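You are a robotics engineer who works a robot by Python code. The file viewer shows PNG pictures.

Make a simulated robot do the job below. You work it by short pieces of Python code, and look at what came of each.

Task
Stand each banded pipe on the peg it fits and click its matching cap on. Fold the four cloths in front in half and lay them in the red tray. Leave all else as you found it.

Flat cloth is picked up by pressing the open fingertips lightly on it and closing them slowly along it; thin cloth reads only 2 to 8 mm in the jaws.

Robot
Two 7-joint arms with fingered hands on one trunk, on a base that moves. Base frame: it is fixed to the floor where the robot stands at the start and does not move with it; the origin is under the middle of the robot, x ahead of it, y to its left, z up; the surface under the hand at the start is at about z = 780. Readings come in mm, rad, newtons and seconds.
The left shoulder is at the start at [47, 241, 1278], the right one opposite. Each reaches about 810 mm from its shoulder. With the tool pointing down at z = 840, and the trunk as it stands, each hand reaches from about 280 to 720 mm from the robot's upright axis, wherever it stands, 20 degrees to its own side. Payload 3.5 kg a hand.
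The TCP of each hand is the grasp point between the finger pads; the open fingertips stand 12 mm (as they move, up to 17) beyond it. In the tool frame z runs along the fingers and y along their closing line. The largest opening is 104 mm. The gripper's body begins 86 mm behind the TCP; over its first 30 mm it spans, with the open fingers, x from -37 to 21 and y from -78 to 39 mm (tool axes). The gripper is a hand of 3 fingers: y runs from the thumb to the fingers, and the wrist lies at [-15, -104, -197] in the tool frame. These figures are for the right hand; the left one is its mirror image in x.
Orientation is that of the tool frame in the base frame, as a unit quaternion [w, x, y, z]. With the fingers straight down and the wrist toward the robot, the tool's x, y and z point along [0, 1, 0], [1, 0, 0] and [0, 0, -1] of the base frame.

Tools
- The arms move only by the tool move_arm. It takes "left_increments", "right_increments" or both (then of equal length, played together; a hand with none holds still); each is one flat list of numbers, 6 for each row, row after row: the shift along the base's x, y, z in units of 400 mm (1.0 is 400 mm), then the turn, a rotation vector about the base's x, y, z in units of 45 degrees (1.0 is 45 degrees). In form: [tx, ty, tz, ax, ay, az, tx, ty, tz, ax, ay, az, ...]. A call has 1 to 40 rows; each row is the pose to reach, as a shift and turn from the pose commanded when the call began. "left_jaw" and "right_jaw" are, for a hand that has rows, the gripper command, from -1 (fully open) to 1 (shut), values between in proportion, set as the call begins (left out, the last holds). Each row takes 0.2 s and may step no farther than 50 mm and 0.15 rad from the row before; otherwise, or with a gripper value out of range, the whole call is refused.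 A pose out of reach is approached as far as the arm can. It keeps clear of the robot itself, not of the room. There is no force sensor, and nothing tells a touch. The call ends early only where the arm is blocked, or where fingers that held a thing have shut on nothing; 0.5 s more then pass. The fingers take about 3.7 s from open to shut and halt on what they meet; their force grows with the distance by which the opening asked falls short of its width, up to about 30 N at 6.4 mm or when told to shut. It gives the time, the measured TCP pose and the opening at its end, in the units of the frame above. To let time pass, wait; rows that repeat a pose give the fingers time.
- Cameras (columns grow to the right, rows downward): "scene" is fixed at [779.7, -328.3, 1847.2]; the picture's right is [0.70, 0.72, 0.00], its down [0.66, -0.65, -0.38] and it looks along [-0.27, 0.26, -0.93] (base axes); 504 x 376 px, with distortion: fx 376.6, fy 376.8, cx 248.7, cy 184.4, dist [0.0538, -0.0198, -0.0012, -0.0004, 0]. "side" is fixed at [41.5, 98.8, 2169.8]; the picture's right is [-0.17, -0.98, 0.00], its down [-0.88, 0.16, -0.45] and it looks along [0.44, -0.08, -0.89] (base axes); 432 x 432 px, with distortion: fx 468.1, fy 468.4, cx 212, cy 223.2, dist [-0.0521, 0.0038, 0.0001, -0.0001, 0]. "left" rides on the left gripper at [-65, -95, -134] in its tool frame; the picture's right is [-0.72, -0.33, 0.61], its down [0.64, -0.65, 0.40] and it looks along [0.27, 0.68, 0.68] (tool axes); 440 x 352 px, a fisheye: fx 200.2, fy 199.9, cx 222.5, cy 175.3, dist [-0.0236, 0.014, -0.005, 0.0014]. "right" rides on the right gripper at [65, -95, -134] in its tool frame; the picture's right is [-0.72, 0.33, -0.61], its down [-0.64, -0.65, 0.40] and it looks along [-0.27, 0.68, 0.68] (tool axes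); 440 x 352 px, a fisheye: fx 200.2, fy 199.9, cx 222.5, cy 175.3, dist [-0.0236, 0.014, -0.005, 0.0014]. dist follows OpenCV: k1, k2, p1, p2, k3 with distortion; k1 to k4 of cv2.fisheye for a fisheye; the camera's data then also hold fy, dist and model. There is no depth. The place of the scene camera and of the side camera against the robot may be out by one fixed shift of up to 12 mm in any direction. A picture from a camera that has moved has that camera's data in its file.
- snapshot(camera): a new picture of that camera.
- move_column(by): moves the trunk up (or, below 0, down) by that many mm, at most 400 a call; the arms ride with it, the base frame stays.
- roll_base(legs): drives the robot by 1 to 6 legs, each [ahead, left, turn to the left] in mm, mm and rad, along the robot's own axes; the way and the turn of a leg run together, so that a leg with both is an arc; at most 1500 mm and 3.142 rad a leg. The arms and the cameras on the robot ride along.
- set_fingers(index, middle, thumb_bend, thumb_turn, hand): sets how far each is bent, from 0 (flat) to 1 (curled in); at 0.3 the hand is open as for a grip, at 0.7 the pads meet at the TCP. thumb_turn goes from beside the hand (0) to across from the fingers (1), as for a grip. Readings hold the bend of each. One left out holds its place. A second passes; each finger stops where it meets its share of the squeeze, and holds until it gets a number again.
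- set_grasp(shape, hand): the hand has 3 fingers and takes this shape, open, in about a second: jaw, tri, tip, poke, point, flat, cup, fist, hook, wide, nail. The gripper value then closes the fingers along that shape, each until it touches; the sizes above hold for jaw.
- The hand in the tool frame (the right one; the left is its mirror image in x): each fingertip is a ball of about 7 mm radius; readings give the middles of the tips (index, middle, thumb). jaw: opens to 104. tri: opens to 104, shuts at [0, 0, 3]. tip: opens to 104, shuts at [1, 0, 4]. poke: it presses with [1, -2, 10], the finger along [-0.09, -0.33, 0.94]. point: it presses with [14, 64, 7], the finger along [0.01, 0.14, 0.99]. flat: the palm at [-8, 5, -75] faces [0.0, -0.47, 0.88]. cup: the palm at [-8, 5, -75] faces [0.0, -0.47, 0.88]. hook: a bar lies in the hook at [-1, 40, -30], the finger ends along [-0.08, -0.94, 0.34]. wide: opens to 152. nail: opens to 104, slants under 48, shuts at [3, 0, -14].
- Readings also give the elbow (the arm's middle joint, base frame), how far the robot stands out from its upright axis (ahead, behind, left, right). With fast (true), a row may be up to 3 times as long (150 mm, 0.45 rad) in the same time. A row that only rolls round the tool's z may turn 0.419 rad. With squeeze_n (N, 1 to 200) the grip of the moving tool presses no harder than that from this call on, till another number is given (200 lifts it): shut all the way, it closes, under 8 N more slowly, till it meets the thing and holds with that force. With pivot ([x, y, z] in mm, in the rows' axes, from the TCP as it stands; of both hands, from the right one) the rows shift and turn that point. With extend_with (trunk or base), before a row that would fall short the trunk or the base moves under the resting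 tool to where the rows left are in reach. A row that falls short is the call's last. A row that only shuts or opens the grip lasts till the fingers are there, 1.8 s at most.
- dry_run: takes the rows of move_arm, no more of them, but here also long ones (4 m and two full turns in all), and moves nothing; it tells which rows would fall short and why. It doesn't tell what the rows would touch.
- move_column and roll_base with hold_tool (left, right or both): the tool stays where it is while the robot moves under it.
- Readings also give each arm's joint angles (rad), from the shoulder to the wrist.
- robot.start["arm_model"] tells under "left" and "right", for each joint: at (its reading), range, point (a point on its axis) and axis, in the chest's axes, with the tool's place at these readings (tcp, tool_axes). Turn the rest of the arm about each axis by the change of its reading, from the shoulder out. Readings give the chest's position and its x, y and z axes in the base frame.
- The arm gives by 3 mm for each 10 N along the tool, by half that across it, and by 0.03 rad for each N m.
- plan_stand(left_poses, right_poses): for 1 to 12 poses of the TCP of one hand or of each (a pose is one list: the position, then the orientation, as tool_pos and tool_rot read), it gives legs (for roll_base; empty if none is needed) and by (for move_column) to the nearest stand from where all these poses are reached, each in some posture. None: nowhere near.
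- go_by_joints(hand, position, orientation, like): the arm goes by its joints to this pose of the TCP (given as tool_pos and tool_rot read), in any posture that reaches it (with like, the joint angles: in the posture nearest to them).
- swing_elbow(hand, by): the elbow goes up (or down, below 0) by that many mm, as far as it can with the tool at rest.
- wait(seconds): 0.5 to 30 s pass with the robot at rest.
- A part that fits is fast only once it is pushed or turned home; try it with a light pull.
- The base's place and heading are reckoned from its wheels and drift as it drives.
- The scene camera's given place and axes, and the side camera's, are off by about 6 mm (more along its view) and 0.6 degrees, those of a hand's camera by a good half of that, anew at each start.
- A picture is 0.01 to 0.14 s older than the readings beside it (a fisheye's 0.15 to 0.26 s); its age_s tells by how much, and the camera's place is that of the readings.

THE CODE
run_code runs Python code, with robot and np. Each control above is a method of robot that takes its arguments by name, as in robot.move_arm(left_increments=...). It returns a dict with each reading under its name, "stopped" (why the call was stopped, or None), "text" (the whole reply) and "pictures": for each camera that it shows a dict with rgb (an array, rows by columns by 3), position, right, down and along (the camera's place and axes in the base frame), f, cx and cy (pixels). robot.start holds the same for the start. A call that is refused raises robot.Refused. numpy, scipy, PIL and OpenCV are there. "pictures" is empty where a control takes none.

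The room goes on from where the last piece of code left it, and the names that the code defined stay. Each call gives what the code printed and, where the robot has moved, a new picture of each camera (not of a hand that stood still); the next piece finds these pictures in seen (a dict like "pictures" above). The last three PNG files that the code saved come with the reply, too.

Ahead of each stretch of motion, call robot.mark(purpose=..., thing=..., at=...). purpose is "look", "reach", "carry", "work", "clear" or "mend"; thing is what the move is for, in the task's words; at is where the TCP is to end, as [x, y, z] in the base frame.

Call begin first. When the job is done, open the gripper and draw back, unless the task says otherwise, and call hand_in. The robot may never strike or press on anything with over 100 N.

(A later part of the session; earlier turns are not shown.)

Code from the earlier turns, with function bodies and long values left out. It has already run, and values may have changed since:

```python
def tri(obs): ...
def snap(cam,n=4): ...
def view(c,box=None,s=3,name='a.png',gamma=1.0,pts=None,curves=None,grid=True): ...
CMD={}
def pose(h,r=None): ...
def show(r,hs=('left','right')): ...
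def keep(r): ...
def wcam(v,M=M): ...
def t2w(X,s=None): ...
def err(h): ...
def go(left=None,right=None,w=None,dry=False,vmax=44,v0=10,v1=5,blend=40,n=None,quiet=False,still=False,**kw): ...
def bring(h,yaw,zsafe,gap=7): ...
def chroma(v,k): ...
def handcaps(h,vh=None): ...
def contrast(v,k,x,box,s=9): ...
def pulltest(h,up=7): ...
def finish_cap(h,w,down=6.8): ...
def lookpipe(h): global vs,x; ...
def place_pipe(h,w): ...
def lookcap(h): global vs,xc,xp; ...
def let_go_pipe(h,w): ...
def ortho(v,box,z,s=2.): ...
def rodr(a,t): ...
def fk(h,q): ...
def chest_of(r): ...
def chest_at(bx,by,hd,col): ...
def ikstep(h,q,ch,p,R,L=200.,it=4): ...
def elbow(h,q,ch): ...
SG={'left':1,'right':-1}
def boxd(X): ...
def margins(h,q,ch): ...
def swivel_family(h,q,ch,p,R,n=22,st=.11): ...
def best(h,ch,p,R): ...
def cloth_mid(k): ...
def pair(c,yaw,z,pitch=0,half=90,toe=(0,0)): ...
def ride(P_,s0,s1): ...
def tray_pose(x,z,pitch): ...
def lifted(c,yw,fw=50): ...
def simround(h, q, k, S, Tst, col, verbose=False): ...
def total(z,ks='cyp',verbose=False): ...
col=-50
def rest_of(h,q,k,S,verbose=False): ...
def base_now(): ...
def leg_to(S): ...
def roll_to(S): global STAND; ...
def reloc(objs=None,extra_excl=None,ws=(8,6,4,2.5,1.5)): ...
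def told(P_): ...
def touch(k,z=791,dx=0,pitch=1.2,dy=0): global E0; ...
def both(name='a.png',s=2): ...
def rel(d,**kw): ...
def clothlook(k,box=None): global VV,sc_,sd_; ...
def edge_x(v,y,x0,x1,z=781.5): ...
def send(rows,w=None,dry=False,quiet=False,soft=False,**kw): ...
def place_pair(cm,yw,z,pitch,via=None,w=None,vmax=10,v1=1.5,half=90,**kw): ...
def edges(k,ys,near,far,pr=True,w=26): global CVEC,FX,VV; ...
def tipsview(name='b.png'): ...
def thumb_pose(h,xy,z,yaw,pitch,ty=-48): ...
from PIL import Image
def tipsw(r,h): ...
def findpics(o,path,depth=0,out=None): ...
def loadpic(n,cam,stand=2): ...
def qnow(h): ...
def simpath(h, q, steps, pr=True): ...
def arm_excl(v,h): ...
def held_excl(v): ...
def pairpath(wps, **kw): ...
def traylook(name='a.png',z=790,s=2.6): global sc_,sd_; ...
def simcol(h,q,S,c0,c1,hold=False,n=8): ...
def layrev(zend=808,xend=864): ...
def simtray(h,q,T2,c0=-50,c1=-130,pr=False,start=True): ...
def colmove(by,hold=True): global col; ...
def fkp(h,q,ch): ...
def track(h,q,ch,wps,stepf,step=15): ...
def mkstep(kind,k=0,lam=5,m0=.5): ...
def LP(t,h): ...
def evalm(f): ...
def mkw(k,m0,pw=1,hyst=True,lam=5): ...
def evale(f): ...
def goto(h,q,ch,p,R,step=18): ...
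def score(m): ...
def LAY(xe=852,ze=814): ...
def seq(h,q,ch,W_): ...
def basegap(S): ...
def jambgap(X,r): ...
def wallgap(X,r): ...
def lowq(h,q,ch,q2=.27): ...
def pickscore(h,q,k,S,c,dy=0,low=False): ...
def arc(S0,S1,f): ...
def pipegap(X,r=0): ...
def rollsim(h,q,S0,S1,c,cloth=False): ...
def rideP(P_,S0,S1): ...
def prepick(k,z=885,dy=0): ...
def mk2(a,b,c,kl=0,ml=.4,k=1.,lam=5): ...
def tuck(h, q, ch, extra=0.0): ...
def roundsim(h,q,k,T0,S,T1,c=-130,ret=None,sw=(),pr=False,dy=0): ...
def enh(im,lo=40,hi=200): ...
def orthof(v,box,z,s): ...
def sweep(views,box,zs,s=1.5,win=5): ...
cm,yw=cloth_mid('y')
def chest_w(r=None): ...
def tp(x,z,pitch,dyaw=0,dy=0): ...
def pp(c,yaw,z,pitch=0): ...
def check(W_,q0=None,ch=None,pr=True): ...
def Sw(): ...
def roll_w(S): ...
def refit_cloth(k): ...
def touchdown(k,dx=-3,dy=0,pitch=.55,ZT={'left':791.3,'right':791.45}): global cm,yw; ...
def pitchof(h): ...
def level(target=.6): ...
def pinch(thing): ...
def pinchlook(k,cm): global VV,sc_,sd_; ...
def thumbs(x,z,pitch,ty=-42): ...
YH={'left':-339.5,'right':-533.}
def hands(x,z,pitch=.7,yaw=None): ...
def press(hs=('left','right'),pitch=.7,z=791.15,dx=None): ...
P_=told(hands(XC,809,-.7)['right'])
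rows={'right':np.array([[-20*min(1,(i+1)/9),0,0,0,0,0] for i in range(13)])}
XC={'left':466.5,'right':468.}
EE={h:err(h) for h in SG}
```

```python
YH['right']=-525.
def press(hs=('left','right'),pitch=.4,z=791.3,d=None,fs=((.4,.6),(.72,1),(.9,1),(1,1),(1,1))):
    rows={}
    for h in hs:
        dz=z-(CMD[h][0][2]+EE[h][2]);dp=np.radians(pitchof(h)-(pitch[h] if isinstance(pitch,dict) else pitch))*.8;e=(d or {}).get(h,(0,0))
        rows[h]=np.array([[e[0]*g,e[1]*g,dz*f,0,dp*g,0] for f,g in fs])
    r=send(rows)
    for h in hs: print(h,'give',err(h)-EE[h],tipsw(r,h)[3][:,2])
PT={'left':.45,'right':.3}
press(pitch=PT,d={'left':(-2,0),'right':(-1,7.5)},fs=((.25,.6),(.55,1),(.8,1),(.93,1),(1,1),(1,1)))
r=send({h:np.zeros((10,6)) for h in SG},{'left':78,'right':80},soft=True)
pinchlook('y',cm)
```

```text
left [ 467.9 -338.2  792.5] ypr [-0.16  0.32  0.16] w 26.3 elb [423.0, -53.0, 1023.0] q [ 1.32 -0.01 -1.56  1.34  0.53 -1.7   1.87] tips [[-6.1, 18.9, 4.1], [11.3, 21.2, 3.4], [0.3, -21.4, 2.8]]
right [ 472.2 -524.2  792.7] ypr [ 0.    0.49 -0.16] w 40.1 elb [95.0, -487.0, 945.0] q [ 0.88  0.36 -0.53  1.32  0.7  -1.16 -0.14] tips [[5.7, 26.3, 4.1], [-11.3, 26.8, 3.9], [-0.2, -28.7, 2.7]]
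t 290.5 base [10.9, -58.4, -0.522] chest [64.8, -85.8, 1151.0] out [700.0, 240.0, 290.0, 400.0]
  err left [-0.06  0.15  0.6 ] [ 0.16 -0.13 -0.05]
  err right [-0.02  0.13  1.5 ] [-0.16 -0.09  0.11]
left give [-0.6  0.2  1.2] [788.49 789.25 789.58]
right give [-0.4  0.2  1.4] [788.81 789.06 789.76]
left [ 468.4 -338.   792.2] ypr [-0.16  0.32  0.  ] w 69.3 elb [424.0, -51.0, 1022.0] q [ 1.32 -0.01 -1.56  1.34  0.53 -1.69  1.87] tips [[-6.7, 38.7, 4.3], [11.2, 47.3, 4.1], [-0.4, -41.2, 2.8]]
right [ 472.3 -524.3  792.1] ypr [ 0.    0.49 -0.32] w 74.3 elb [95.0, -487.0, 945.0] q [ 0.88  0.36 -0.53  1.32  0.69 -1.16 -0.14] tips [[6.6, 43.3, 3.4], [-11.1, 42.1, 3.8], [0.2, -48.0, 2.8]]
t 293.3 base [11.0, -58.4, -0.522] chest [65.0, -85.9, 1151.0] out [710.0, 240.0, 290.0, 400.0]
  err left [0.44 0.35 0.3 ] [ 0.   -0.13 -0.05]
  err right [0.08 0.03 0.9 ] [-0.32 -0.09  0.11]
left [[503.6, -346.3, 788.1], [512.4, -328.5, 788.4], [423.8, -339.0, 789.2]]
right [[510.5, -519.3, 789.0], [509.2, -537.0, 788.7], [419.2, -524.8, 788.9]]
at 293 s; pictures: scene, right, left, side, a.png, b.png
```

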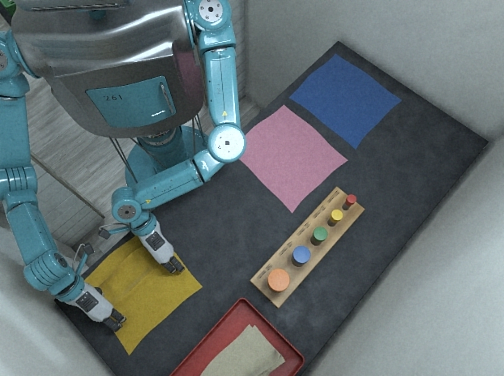

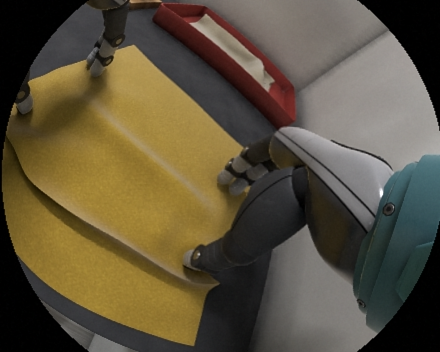

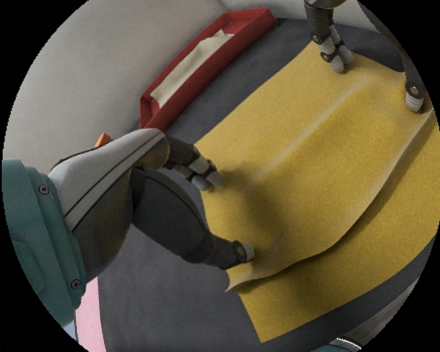

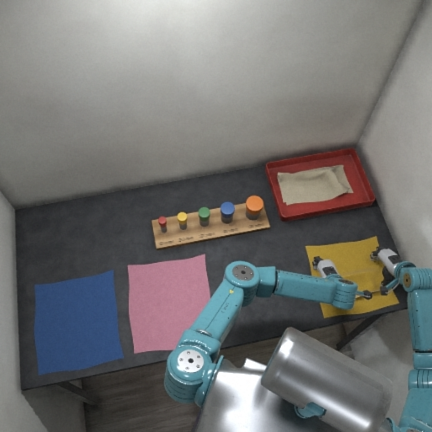

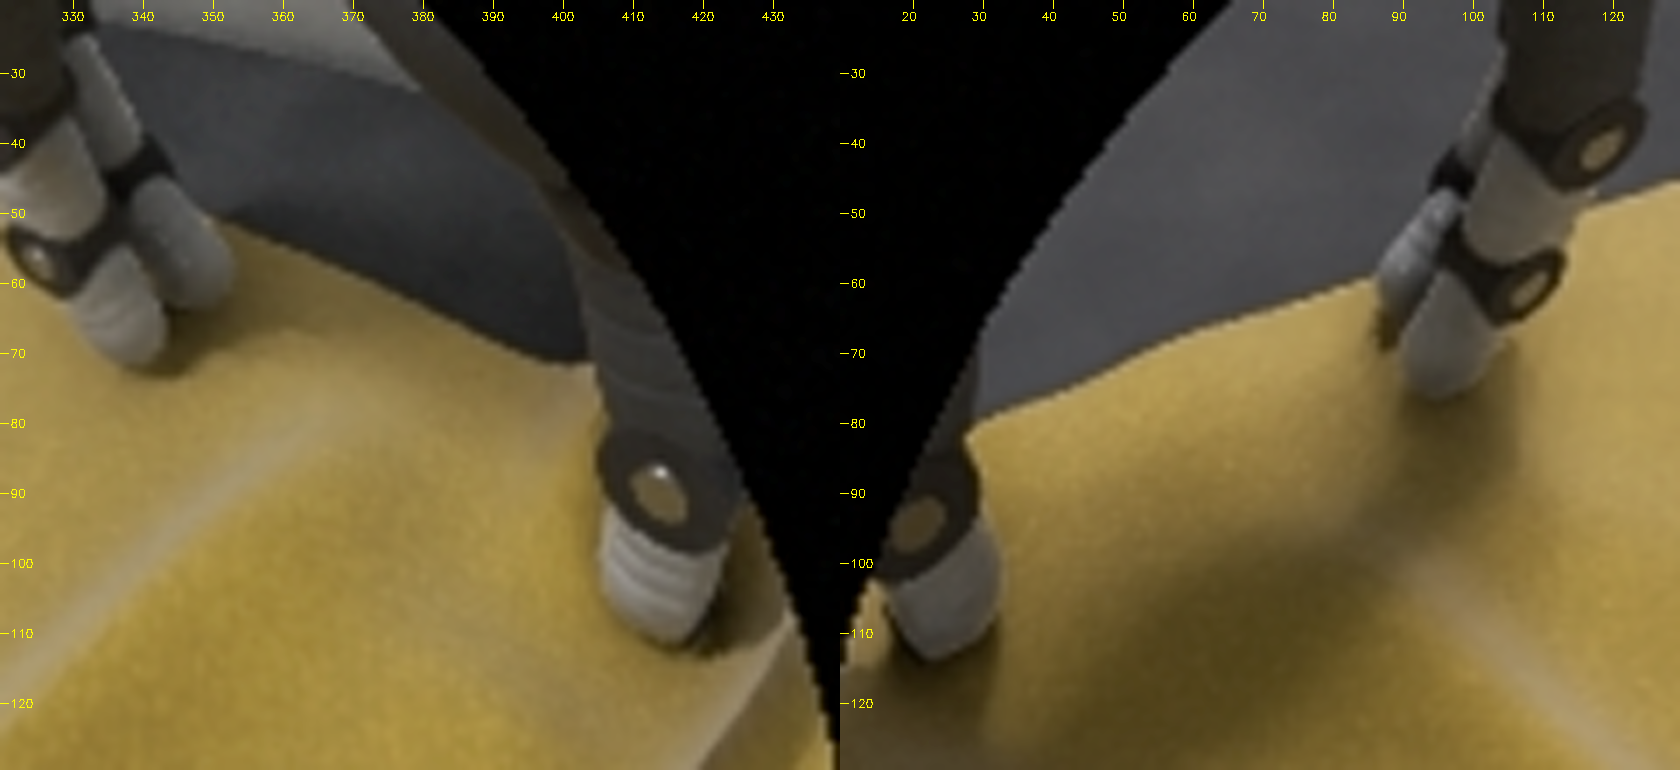

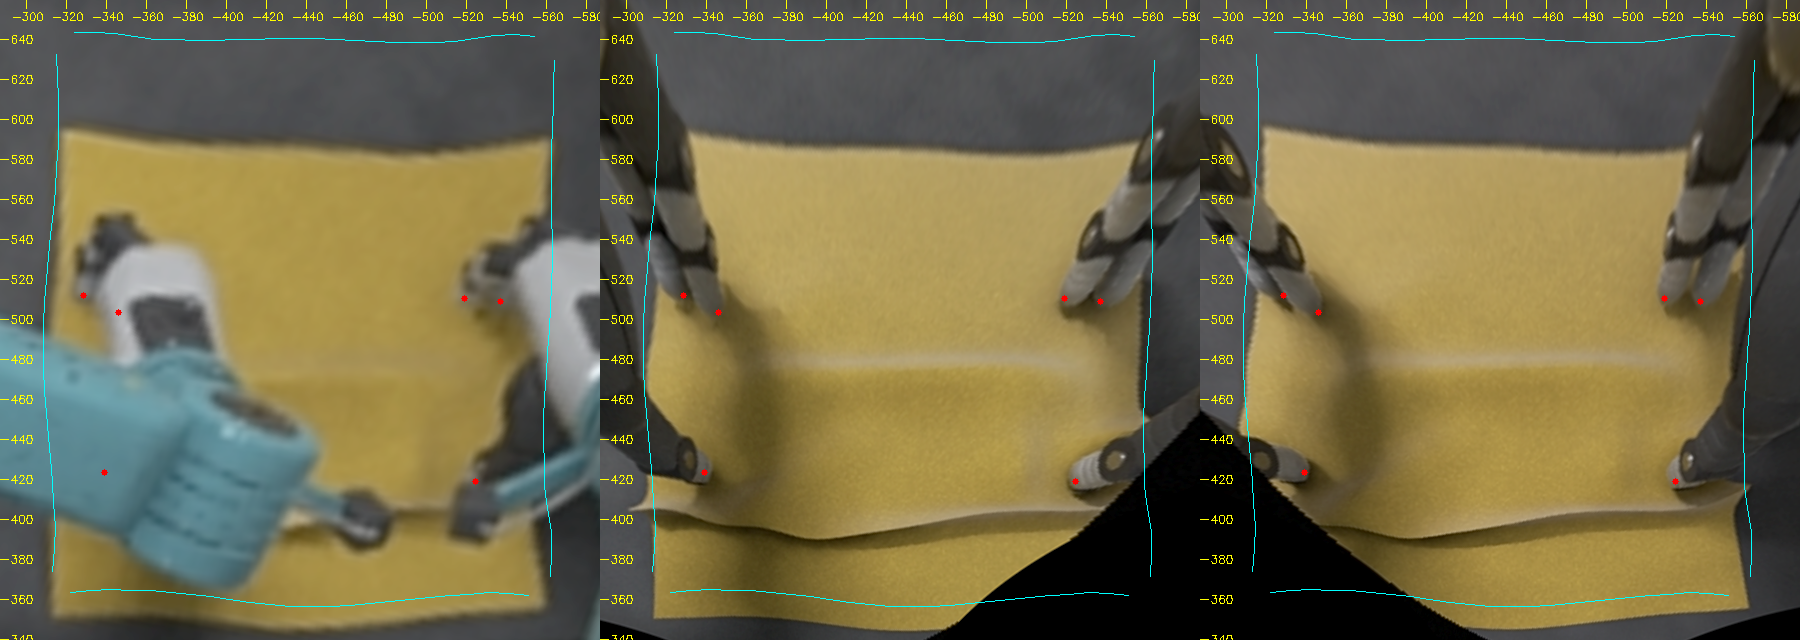

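```python
r=send({h:np.array([[0,0,4,0,0,0],[0,0,6,0,0,0]]) for h in SG},soft=True,quiet=True)
XC={'left':451.5,'right':448.};PT={'left':.3,'right':-.1}
W_={h:hands(XC,799,PT[h])[h] for h in SG}
r=pairpath([W_],w={h:68 for h in SG},n=5,vmax=6,v0=4,v1=3,still=True)
EE={h:err(h) for h in SG}
press(pitch=PT,z=791.2,d={h:(XC[h]-t2w(pose(h)[0])[0],0) for h in SG})
pinchlook('y',cm)
```

```text
left [ 454.8 -338.3  798.3] ypr [-0.16  0.   -0.16] w 67.3 elb [422.0, -54.0, 1022.0] q [ 1.32 -0.02 -1.55  1.38  0.53 -1.74  1.89] tips [[-6.3, 41.0, 4.2], [10.8, 41.0, 3.2], [0.2, -41.2, 3.3]]
right [ 453.6 -523.7  799.3] ypr [-0.    0.24  0.08] w 68.6 elb [78.0, -493.0, 940.0] q [ 0.84  0.4  -0.51  1.43  0.71 -1.21 -0.11] tips [[5.8, 41.4, 3.7], [-11.6, 40.6, 3.8], [0.6, -40.7, 2.1]]
t 295.7 base [11.0, -58.4, -0.522] chest [65.2, -86.1, 1150.9] out [690.0, 240.0, 290.0, 420.0]
  err left [-0.16  0.19 -0.7 ] [-0.16  0.3  -0.05]
  err right [0.45 0.31 0.3 ] [ 0.08 -0.34  0.11]
left [ 455.7 -338.4  792. ] ypr [-0.16  0.49  0.  ] w 67.1 elb [420.0, -54.0, 1019.0] q [ 1.31 -0.02 -1.56  1.36  0.52 -1.73  1.89] tips [[-6.3, 41.0, 4.2], [10.8, 41.0, 3.2], [0.1, -42.6, 3.5]]
right [ 453.4 -524.   792.6] ypr [ 0.   -0.32  0.  ] w 68.8 elb [79.0, -492.0, 940.0] q [ 0.84  0.4  -0.52  1.41  0.7  -1.2  -0.12] tips [[5.8, 41.4, 3.7], [-11.6, 40.6, 3.8], [0.5, -41.7, 2.8]]
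t 297.1 base [11.0, -58.4, -0.522] chest [64.9, -86.0, 1151.0] out [690.0, 240.0, 290.0, 420.0]
  err left [0.59 0.09 0.1 ] [ 0.    0.05 -0.05]
  err right [0.7  0.01 1.7 ] [ 0.   -0.05  0.11]
left give [ 0.74 -0.1   0.8 ] [788.15 789.15 788.14]
right give [ 0.25 -0.3   1.4 ] [788.67 788.57 790.04]
left [[493.2, -346.2, 788.1], [493.4, -329.1, 789.1], [409.7, -338.8, 788.1]]
right [[489.7, -519.6, 788.7], [488.7, -537.0, 788.6], [406.5, -524.1, 790.0]]
at 297 s; pictures: scene, right, left, side, a.png, b.png
```

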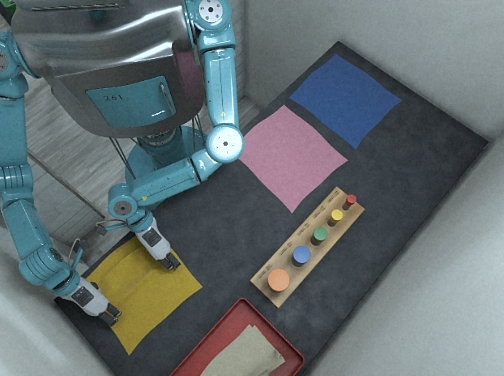

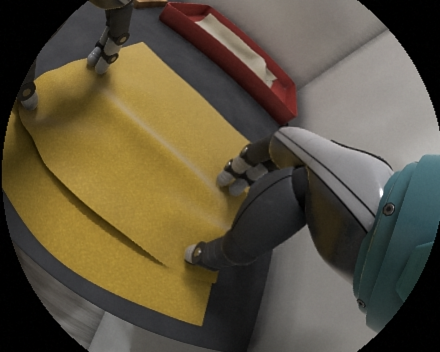

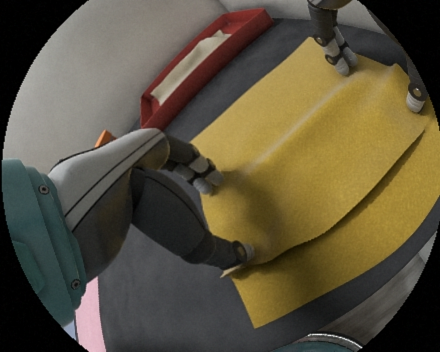

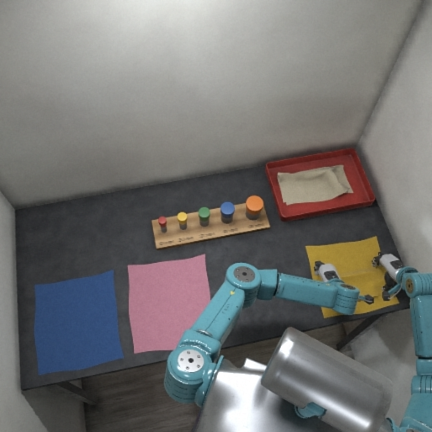

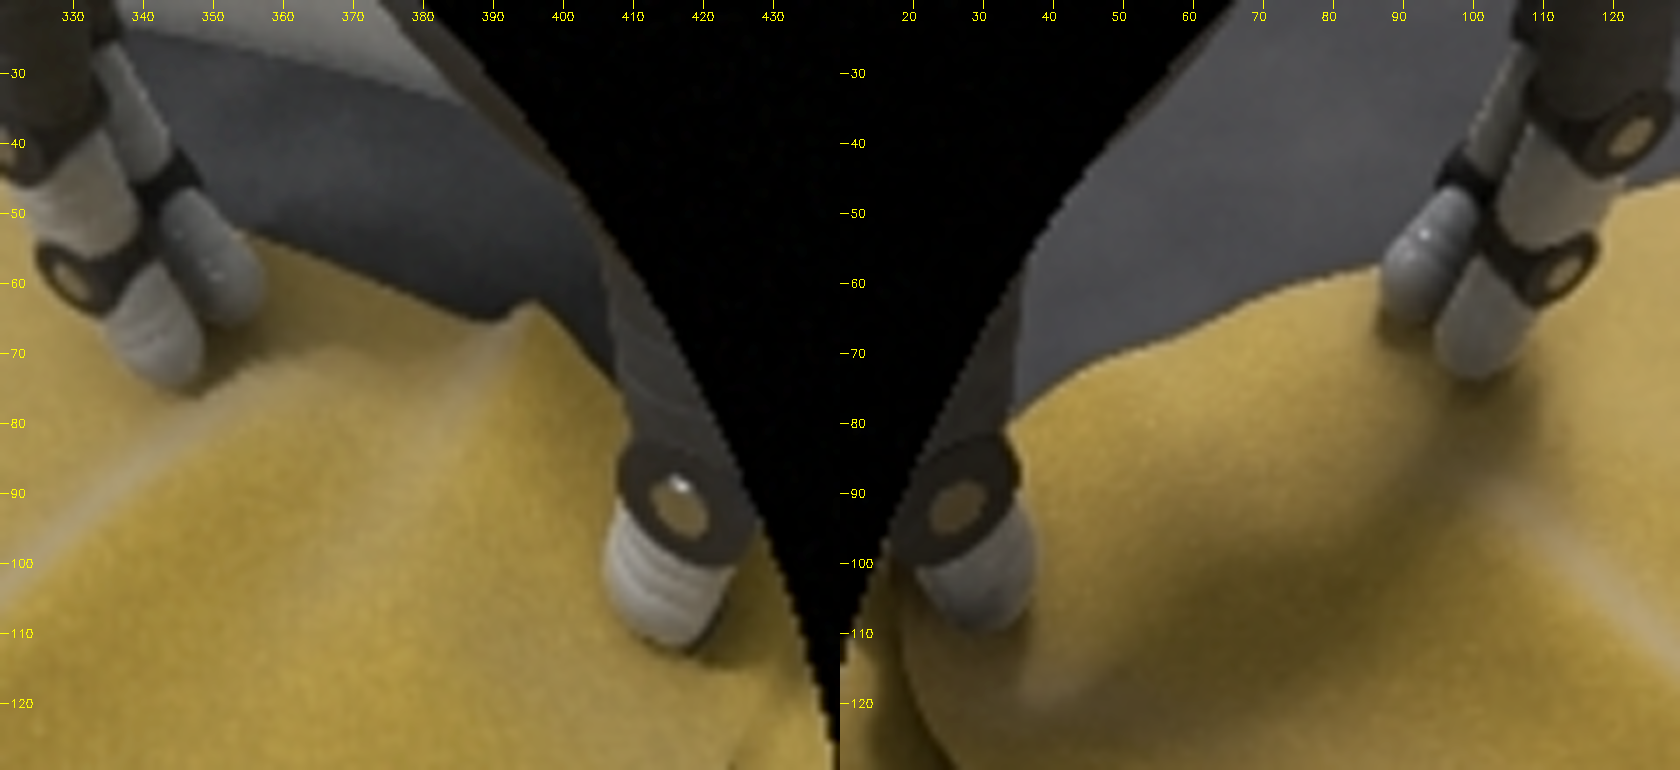

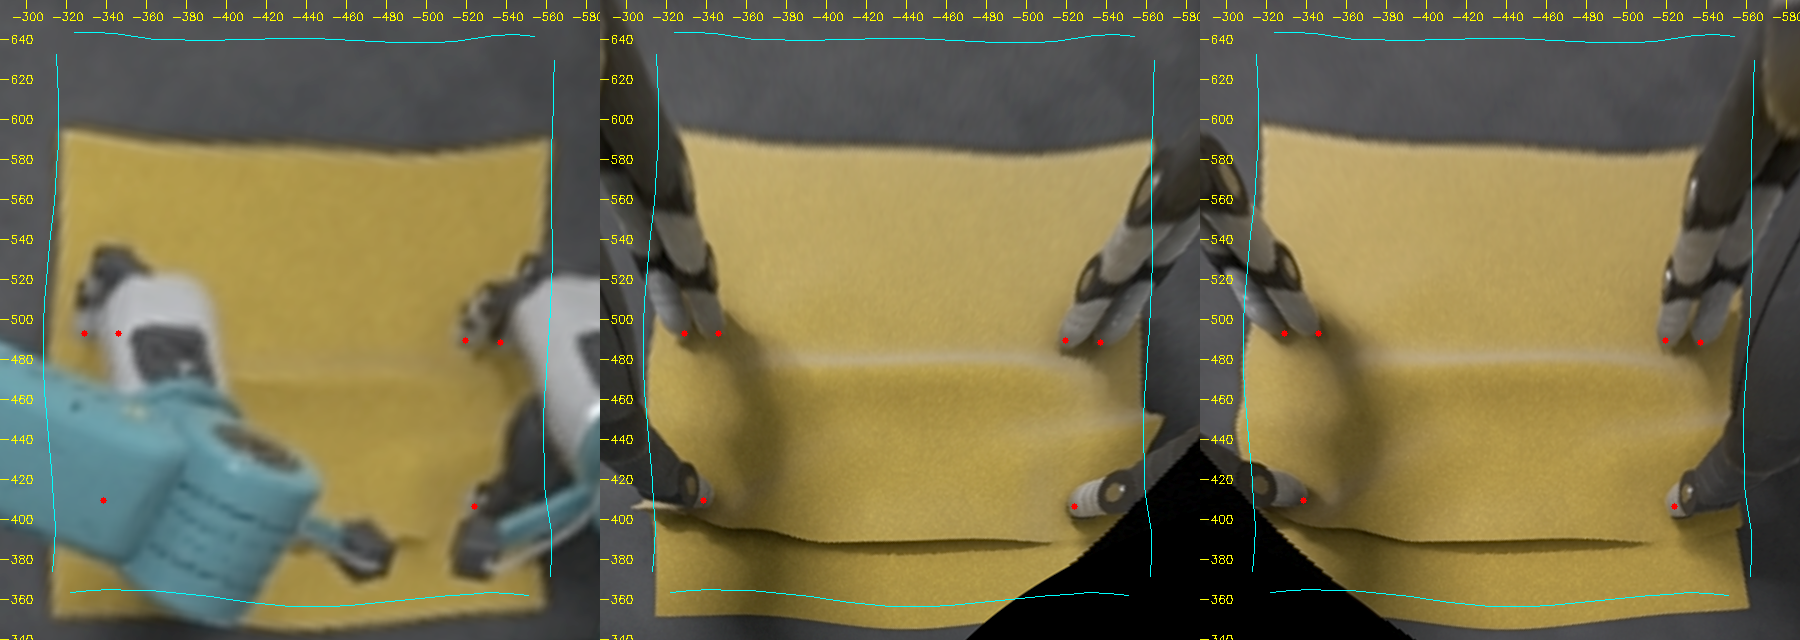

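```python
robot.mark(purpose='work',thing='yellow cloth',at=[float(x) for x in CMD['right'][0]])
rows={'left':np.zeros((15,6)),'right':np.array([[0,0,0,0,-np.radians(.3)*min(1,(i+1)/3),0] for i in range(15)])}
r=send(rows,{h:0 for h in SG},soft=True,squeeze_n=6)
pinchlook('y',cm)
```

```text
left [ 455.1 -338.1  792.2] ypr [-0.16  0.49  0.  ] w 10.6 elb [420.0, -54.0, 1019.0] q [ 1.31 -0.02 -1.56  1.37  0.52 -1.73  1.89] tips [[-6.6, 14.8, 3.7], [11.8, 1.8, 4.9], [-0.2, -13.4, 1.8]]
right [ 452.9 -523.9  791.5] ypr [ 0. -0.  0.] w 14.4 elb [77.0, -492.0, 939.0] q [ 0.83  0.4  -0.52  1.41  0.7  -1.19 -0.12] tips [[5.7, 9.9, 3.5], [-11.1, 17.2, 3.1], [0.5, -7.8, 1.1]]
t 300.5 base [11.0, -58.4, -0.522] chest [65.0, -86.0, 1150.9] out [680.0, 240.0, 290.0, 420.0]
  err left [-0.01  0.39  0.3 ] [ 0.    0.05 -0.05]
  err right [0.2  0.11 0.6 ] [-0.   -0.07  0.11]
left [[466.4, -345.9, 788.6], [453.6, -327.3, 787.3], [438.3, -339.2, 790.3]]
right [[457.7, -519.3, 788.0], [464.8, -536.1, 788.4], [440.0, -524.3, 790.4]]
at 301 s; pictures: scene, right, left, side, a.png, b.png
```

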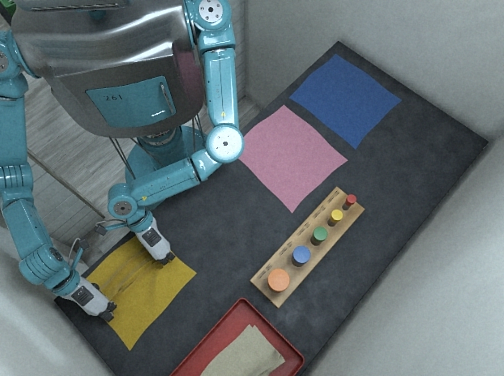

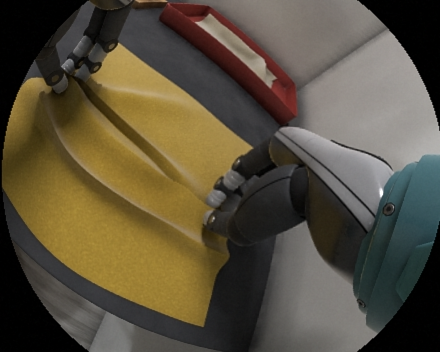

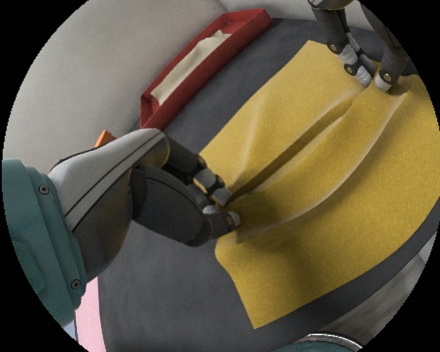

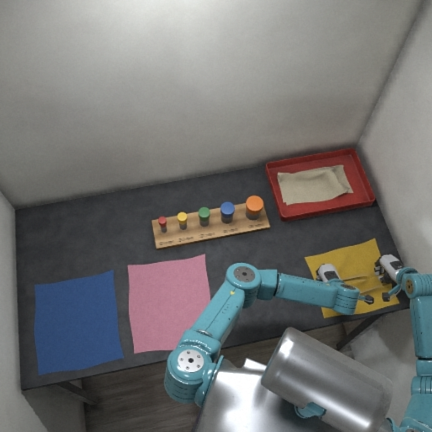

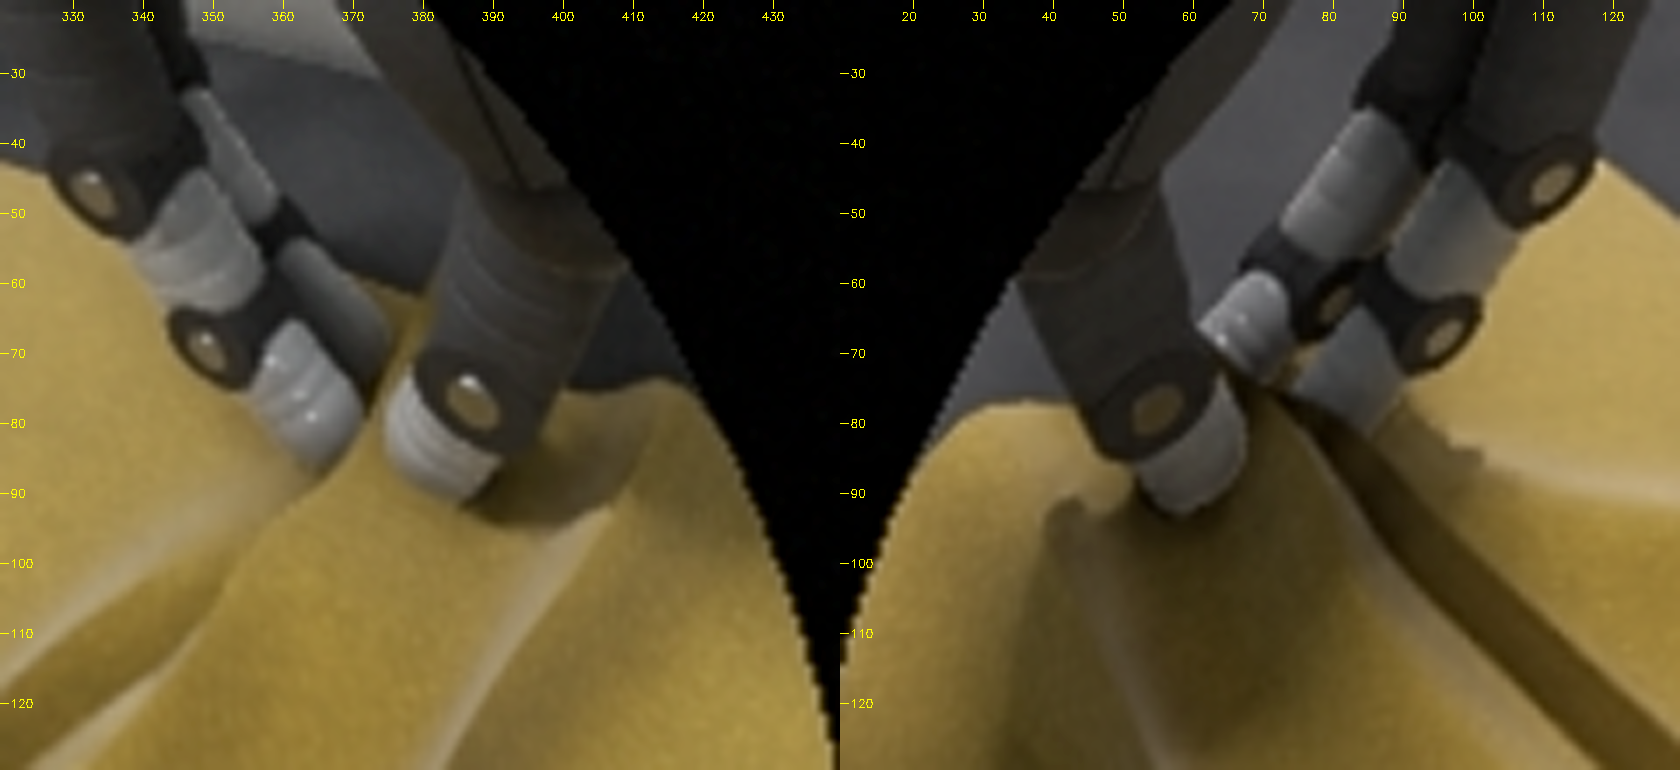

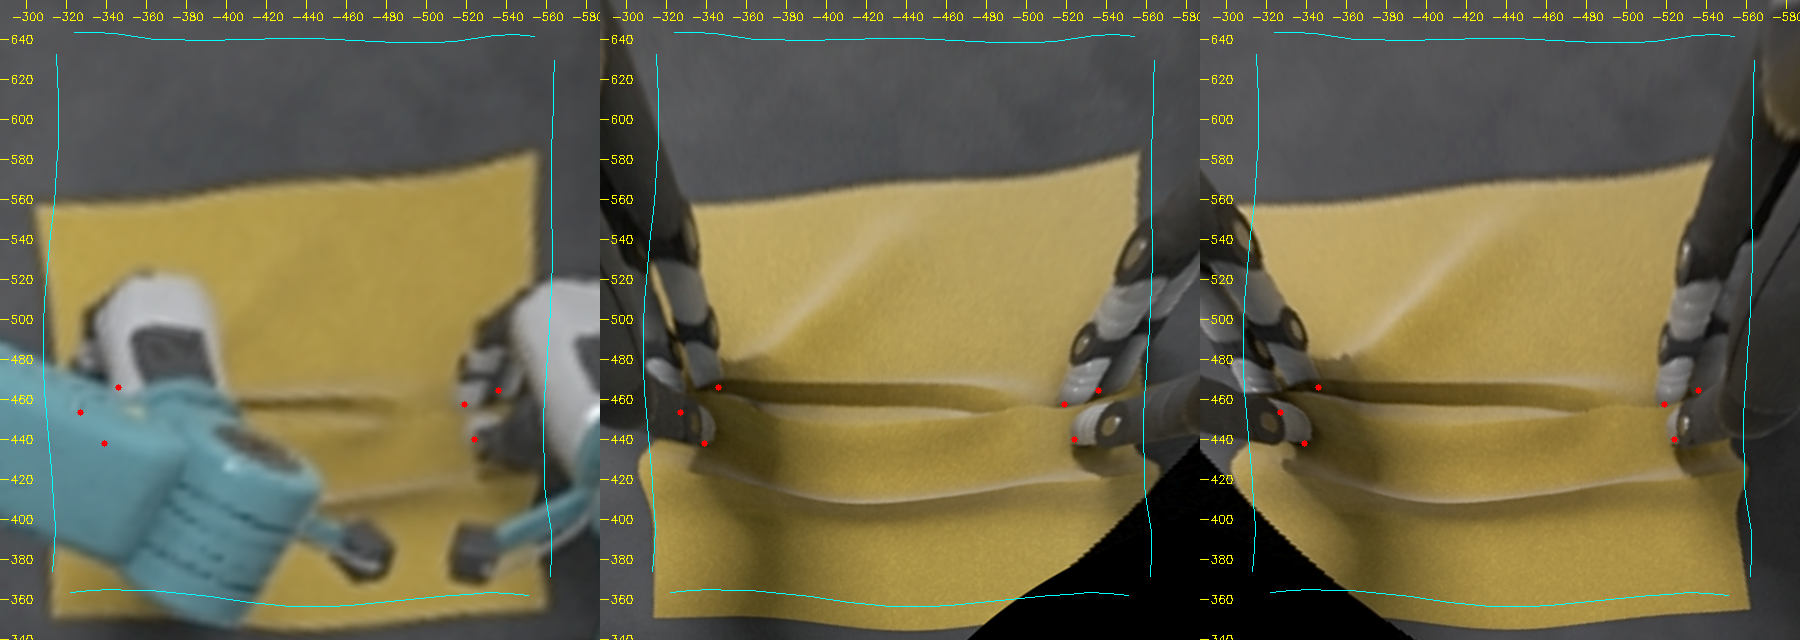

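```python
HALF=93
robot.mark(purpose='carry',thing='yellow cloth',at=[850.,-505.,820.])
rows={h:np.array([[0,0,z,0,0,0] for z in (2,5,10,17,26,37,50,62,70)],float) for h in SG}
r=send(rows,soft=True)
V=both()
T1=(175,-150,np.radians(-16))
L_=rideP(tp(680,955,8,-8,8),T1,Sw());print({h:L_[h][0] for h in SG})
s,qL=check([L_])
```

```text
left [ 455.2 -338.8  861.7] ypr [-0.16  0.49 -0.16] w 5.4 elb [434.0, -57.0, 1051.0] q [ 1.41 -0.01 -1.48  1.47  0.6  -1.86  1.86] tips [[-6.2, 11.8, 3.0], [10.8, 1.0, 4.7], [-0.9, -9.9, 2.2]]
right [ 452.8 -523.8  861.1] ypr [ 0. -0.  0.] w 12.6 elb [88.0, -506.0, 960.0] q [ 0.93  0.42 -0.49  1.52  0.74 -1.36 -0.05] tips [[6.4, 9.1, 2.0], [-11.0, 15.9, 2.9], [0.0, -5.2, 0.7]]
t 303.2 base [10.9, -58.4, -0.522] chest [65.1, -86.1, 1151.3] out [680.0, 240.0, 290.0, 430.0]
  err left [ 0.09 -0.31 -0.2 ] [-0.16  0.05 -0.05]
  err right [0.1  0.21 0.2 ] [-0.   -0.07  0.11]
{'left': array([ 466.71, -344.75,  955.  ]), 'right': array([ 402.38, -519.27,  955.  ])}
  chk left 42 {'wall': 254.75, 'body': 142.85, 'joint': 0.17, 'q2': 0.03, 'q4': 1.55, 'ez': 226.35} q [ 1.65  0.12 -1.51  1.71  0.7  -1.74  1.66]
  chk right 38 {'wall': 43.17, 'body': 198.77, 'joint': 0.58, 'q2': 0.46, 'q4': 1.67, 'ez': 111.94} q [ 0.88  0.49 -0.4   1.98  0.53 -1.62  0.41]
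at 303 s; pictures: scene, right, left, side, a.png
```

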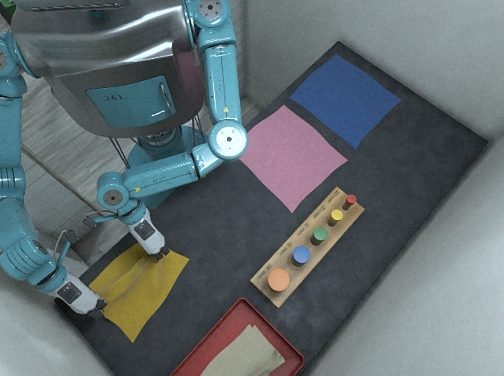

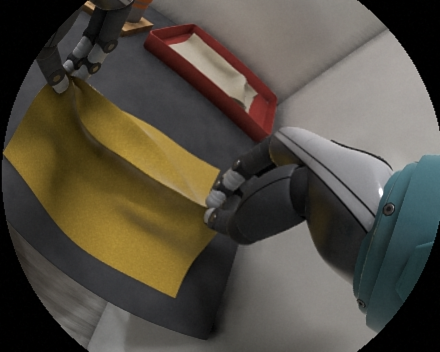

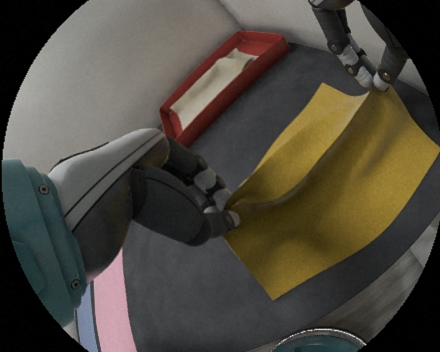

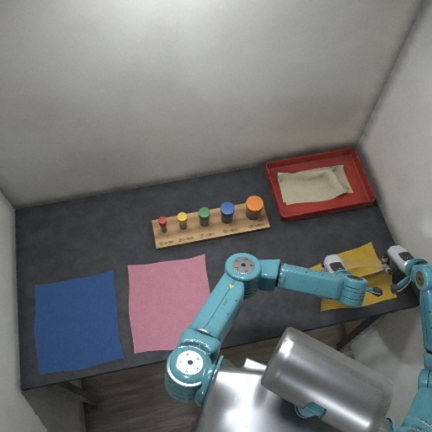

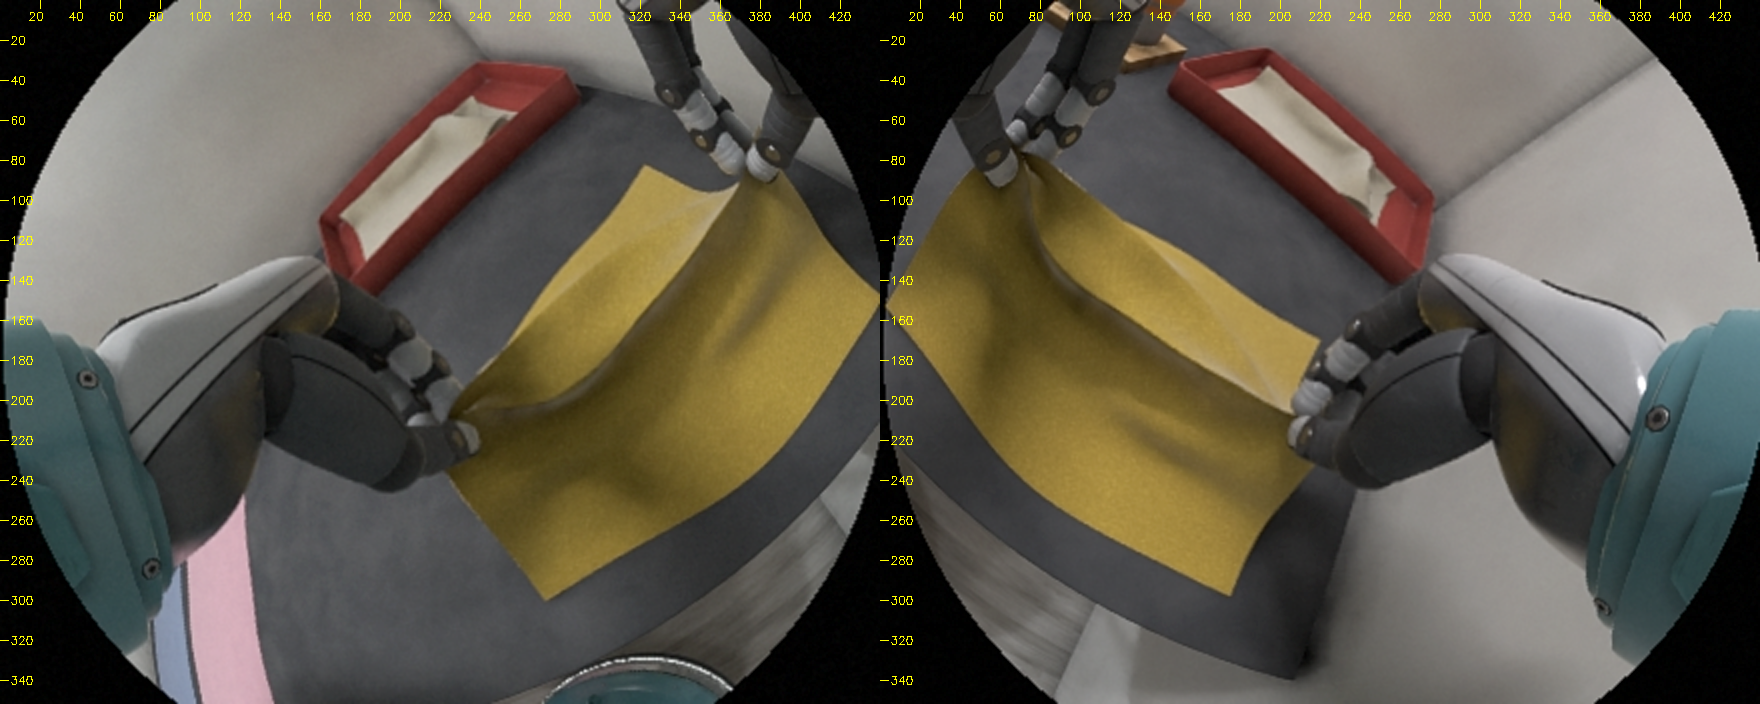

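```python
r=pairpath([L_],vmax=22,v0=8,v1=6)
def tuckplan(h,T2,W_,ch=None):
    ch=ch or chest_w();q0=qnow(h);p,R=fkp(h,q0,ch);e0=ch[0]+ch[1]@fk(h,q0)[2][3];S0=Sw()
    for q in sorted(swivel_family(h,q0,ch,p,R.as_matrix(),n=12,st=.08),key=lambda q:q[2]):
        if q[2]<q0[2]-.01: continue
        e=ch[0]+ch[1]@fk(h,q)[2][3];s1=rollsim(h,q,S0,T2,col,True)[0];qq_,s2=seq(h,q,chest_at(*T2,col),W_)
        print(q[:4].round(2),(e-e0).round(0),round(s1),round(s2))
tuckplan('right',T1,LAY()[1:])
V=both()
```

```text
left [ 469.8 -343.7  955. ] ypr [-19.75   7.83  -0.04] w 5.4 elb [465.0, -31.0, 1103.0] q [ 1.59  0.12 -1.44  1.7   0.64 -1.79  1.6 ] tips [[-6.2, 11.8, 3.0], [10.8, 1.0, 4.7], [-0.9, -9.9, 2.2]]
right [ 407.9 -518.9  954.9] ypr [-19.74   8.01  -0.17] w 12.6 elb [66.0, -516.0, 957.0] q [ 0.88  0.49 -0.4   1.98  0.52 -1.63  0.41] tips [[6.4, 9.1, 2.0], [-11.0, 15.9, 2.9], [0.0, -5.2, 0.7]]
t 305.2 base [10.9, -58.4, -0.522] chest [65.1, -86.2, 1151.2] out [630.0, 240.0, 310.0, 440.0]
  err left [-0.41 -0.1   0.  ] [ 0.02  0.18 -0.05]
  err right [ 0.41 -0.2  -0.1 ] [-0.16  0.04 -0.06]
[ 0.88  0.49 -0.4   1.98] [-0. -0.  0.] -35 -31
[ 0.86  0.45 -0.36  1.98] [ 5.  9. -7.] -25 -22
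[ 0.84  0.41 -0.32  1.98] [ 10.  18. -13.] -15 -12
[ 0.83  0.37 -0.28  1.98] [ 15.  27. -18.] -5 -3
[ 0.82  0.33 -0.25  1.98] [ 21.  36. -24.] 5 8
[ 0.81  0.28 -0.21  1.98] [ 26.  46. -28.] 16 18
[ 0.8   0.24 -0.18  1.98] [ 32.  56. -32.] 26 25
[ 0.79  0.2  -0.14  1.98] [ 38.  66. -35.] 26 25
[ 0.79  0.16 -0.11  1.98] [ 44.  76. -38.] 26 25
[ 0.78  0.11 -0.08  1.98] [ 50.  87. -40.] 26 25
[ 0.78  0.07 -0.05  1.98] [ 56.  97. -41.] 26 25
[ 0.78  0.03 -0.02  1.98] [ 62. 107. -42.] 26 25
[ 0.78 -0.01  0.02  1.98] [ 68. 117. -42.] 26 25
at 306 s; pictures: scene, right, left, side, a.png
```

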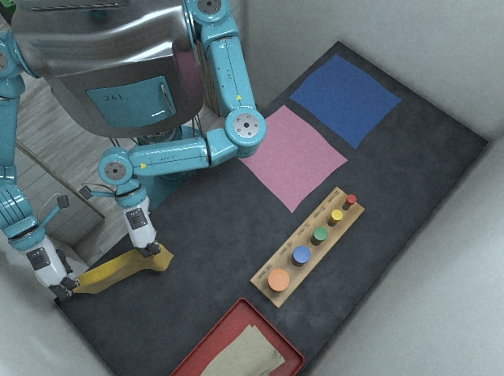

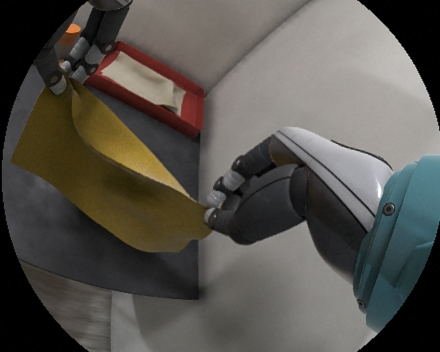

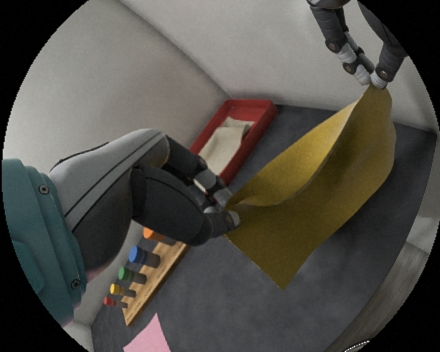

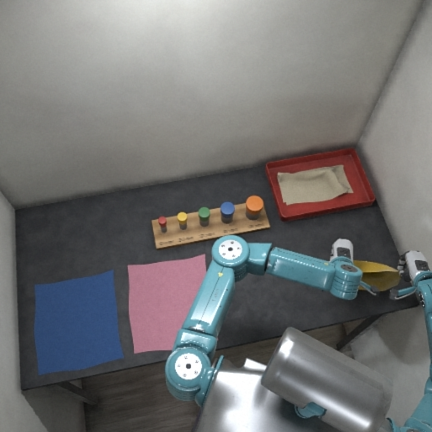

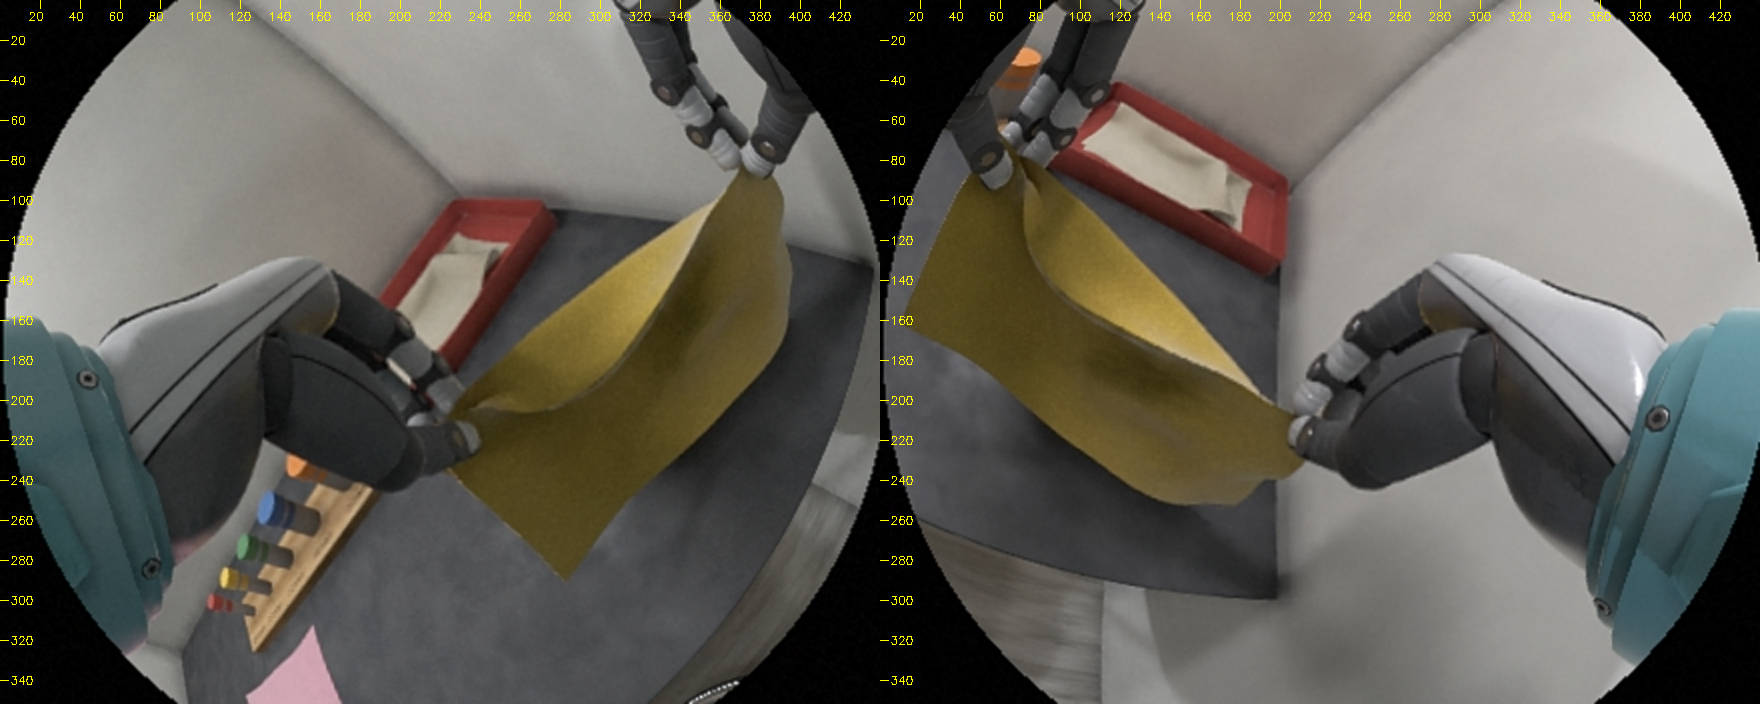

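```python
sc_=snap('scene',1);sc_.update(cam='scene',stand=0);sd_=snap('side',1);sd_.update(cam='side',stand=0)
Image.fromarray(np.hstack([view(sc_,(50,215,190,325),6.5,None,.8),view(sd_,(310,225,432,335),6.5,None,.8)])).save('a.png')
cl,cr=wcam(V['left']),wcam(V['right'])
print('Lcorner',tri([(cl,(283,290)),(cr,(12,161))]),'ridge',tri([(cl,(300,190)),(cr,(100,160))]), [t2w(pose(h)[0]) for h in SG])
```

```text
Lcorner [ 415.37 -307.23  859.88] ridge [ 472.11 -410.82  865.64] [array([ 466.29, -344.85,  955.  ]), array([ 402.8 , -519.48,  954.9 ])]
at 306 s; pictures: a.png
```

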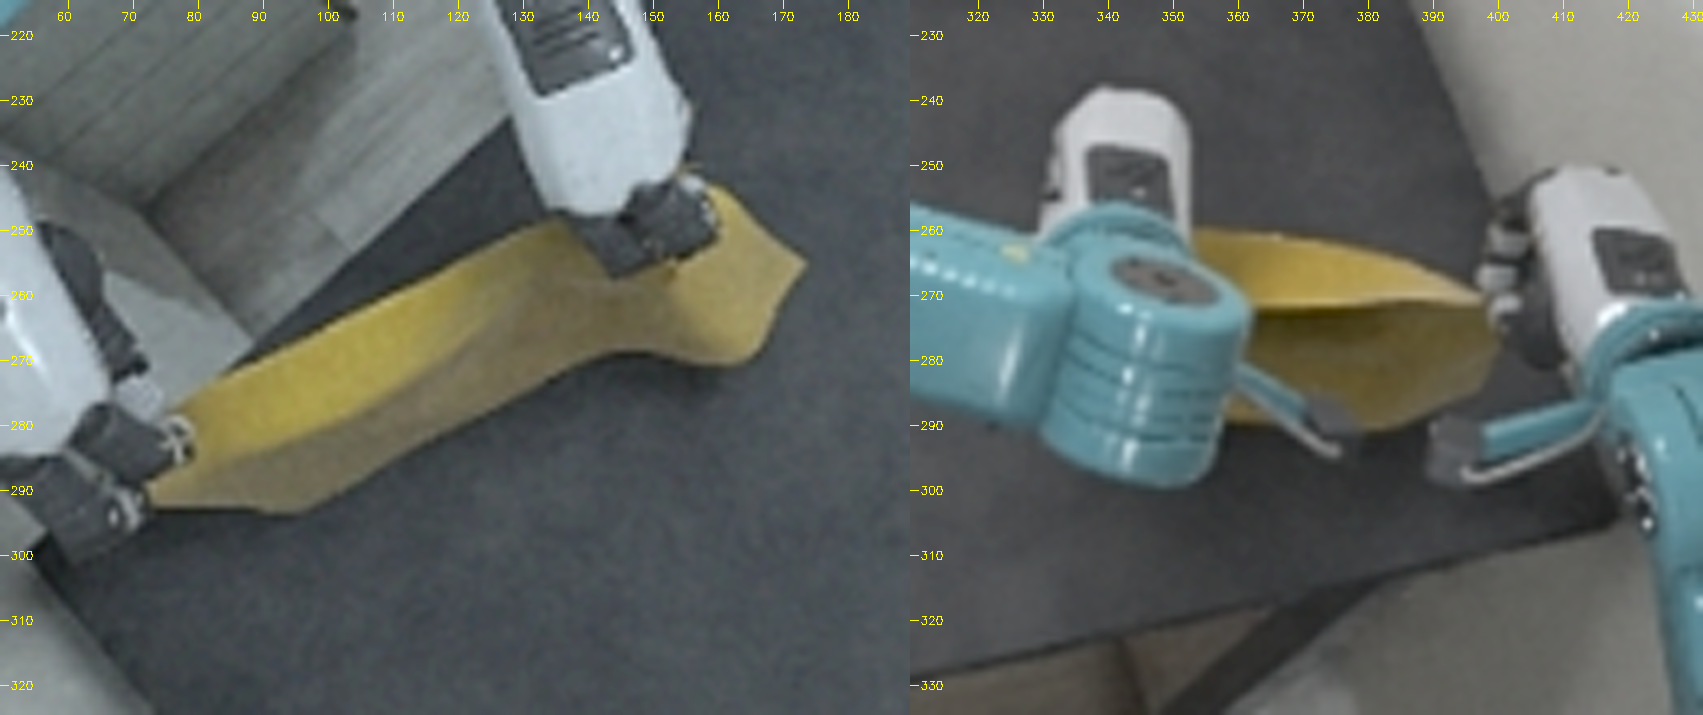

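```python
HALF=98
L_=rideP(tp(680,955,8,-8,8),T1,Sw())
r=pairpath([L_],vmax=3,v0=2,v1=2,quiet=True)
r=keep(robot.swing_elbow(hand='right',by=-34));show(r,('right',))
V=both()
sc_=snap('scene',1);sc_.update(cam='scene',stand=0);sd_=snap('side',1);sd_.update(cam='side',stand=0)
Image.fromarray(np.hstack([view(sc_,(50,215,190,325),6.5,None,.8),view(sd_,(310,225,432,335),6.5,None,.8)])).save('b.png')
```

```text
right [ 405.9 -523.6  955. ] ypr [-19.6    7.89   0.05] w 12.6 elb [92.0, -470.0, 929.0] q [ 0.81  0.28 -0.19  1.97  0.37 -1.73  0.18] tips [[6.4, 9.1, 2.0], [-11.0, 15.9, 2.9], [0.0, -5.2, 0.7]]
t 307.9 base [10.9, -58.4, -0.522] chest [65.3, -86.4, 1150.7] out [630.0, 240.0, 310.0, 380.0]
at 308 s; pictures: scene, right, left, side, a.png, b.png
```

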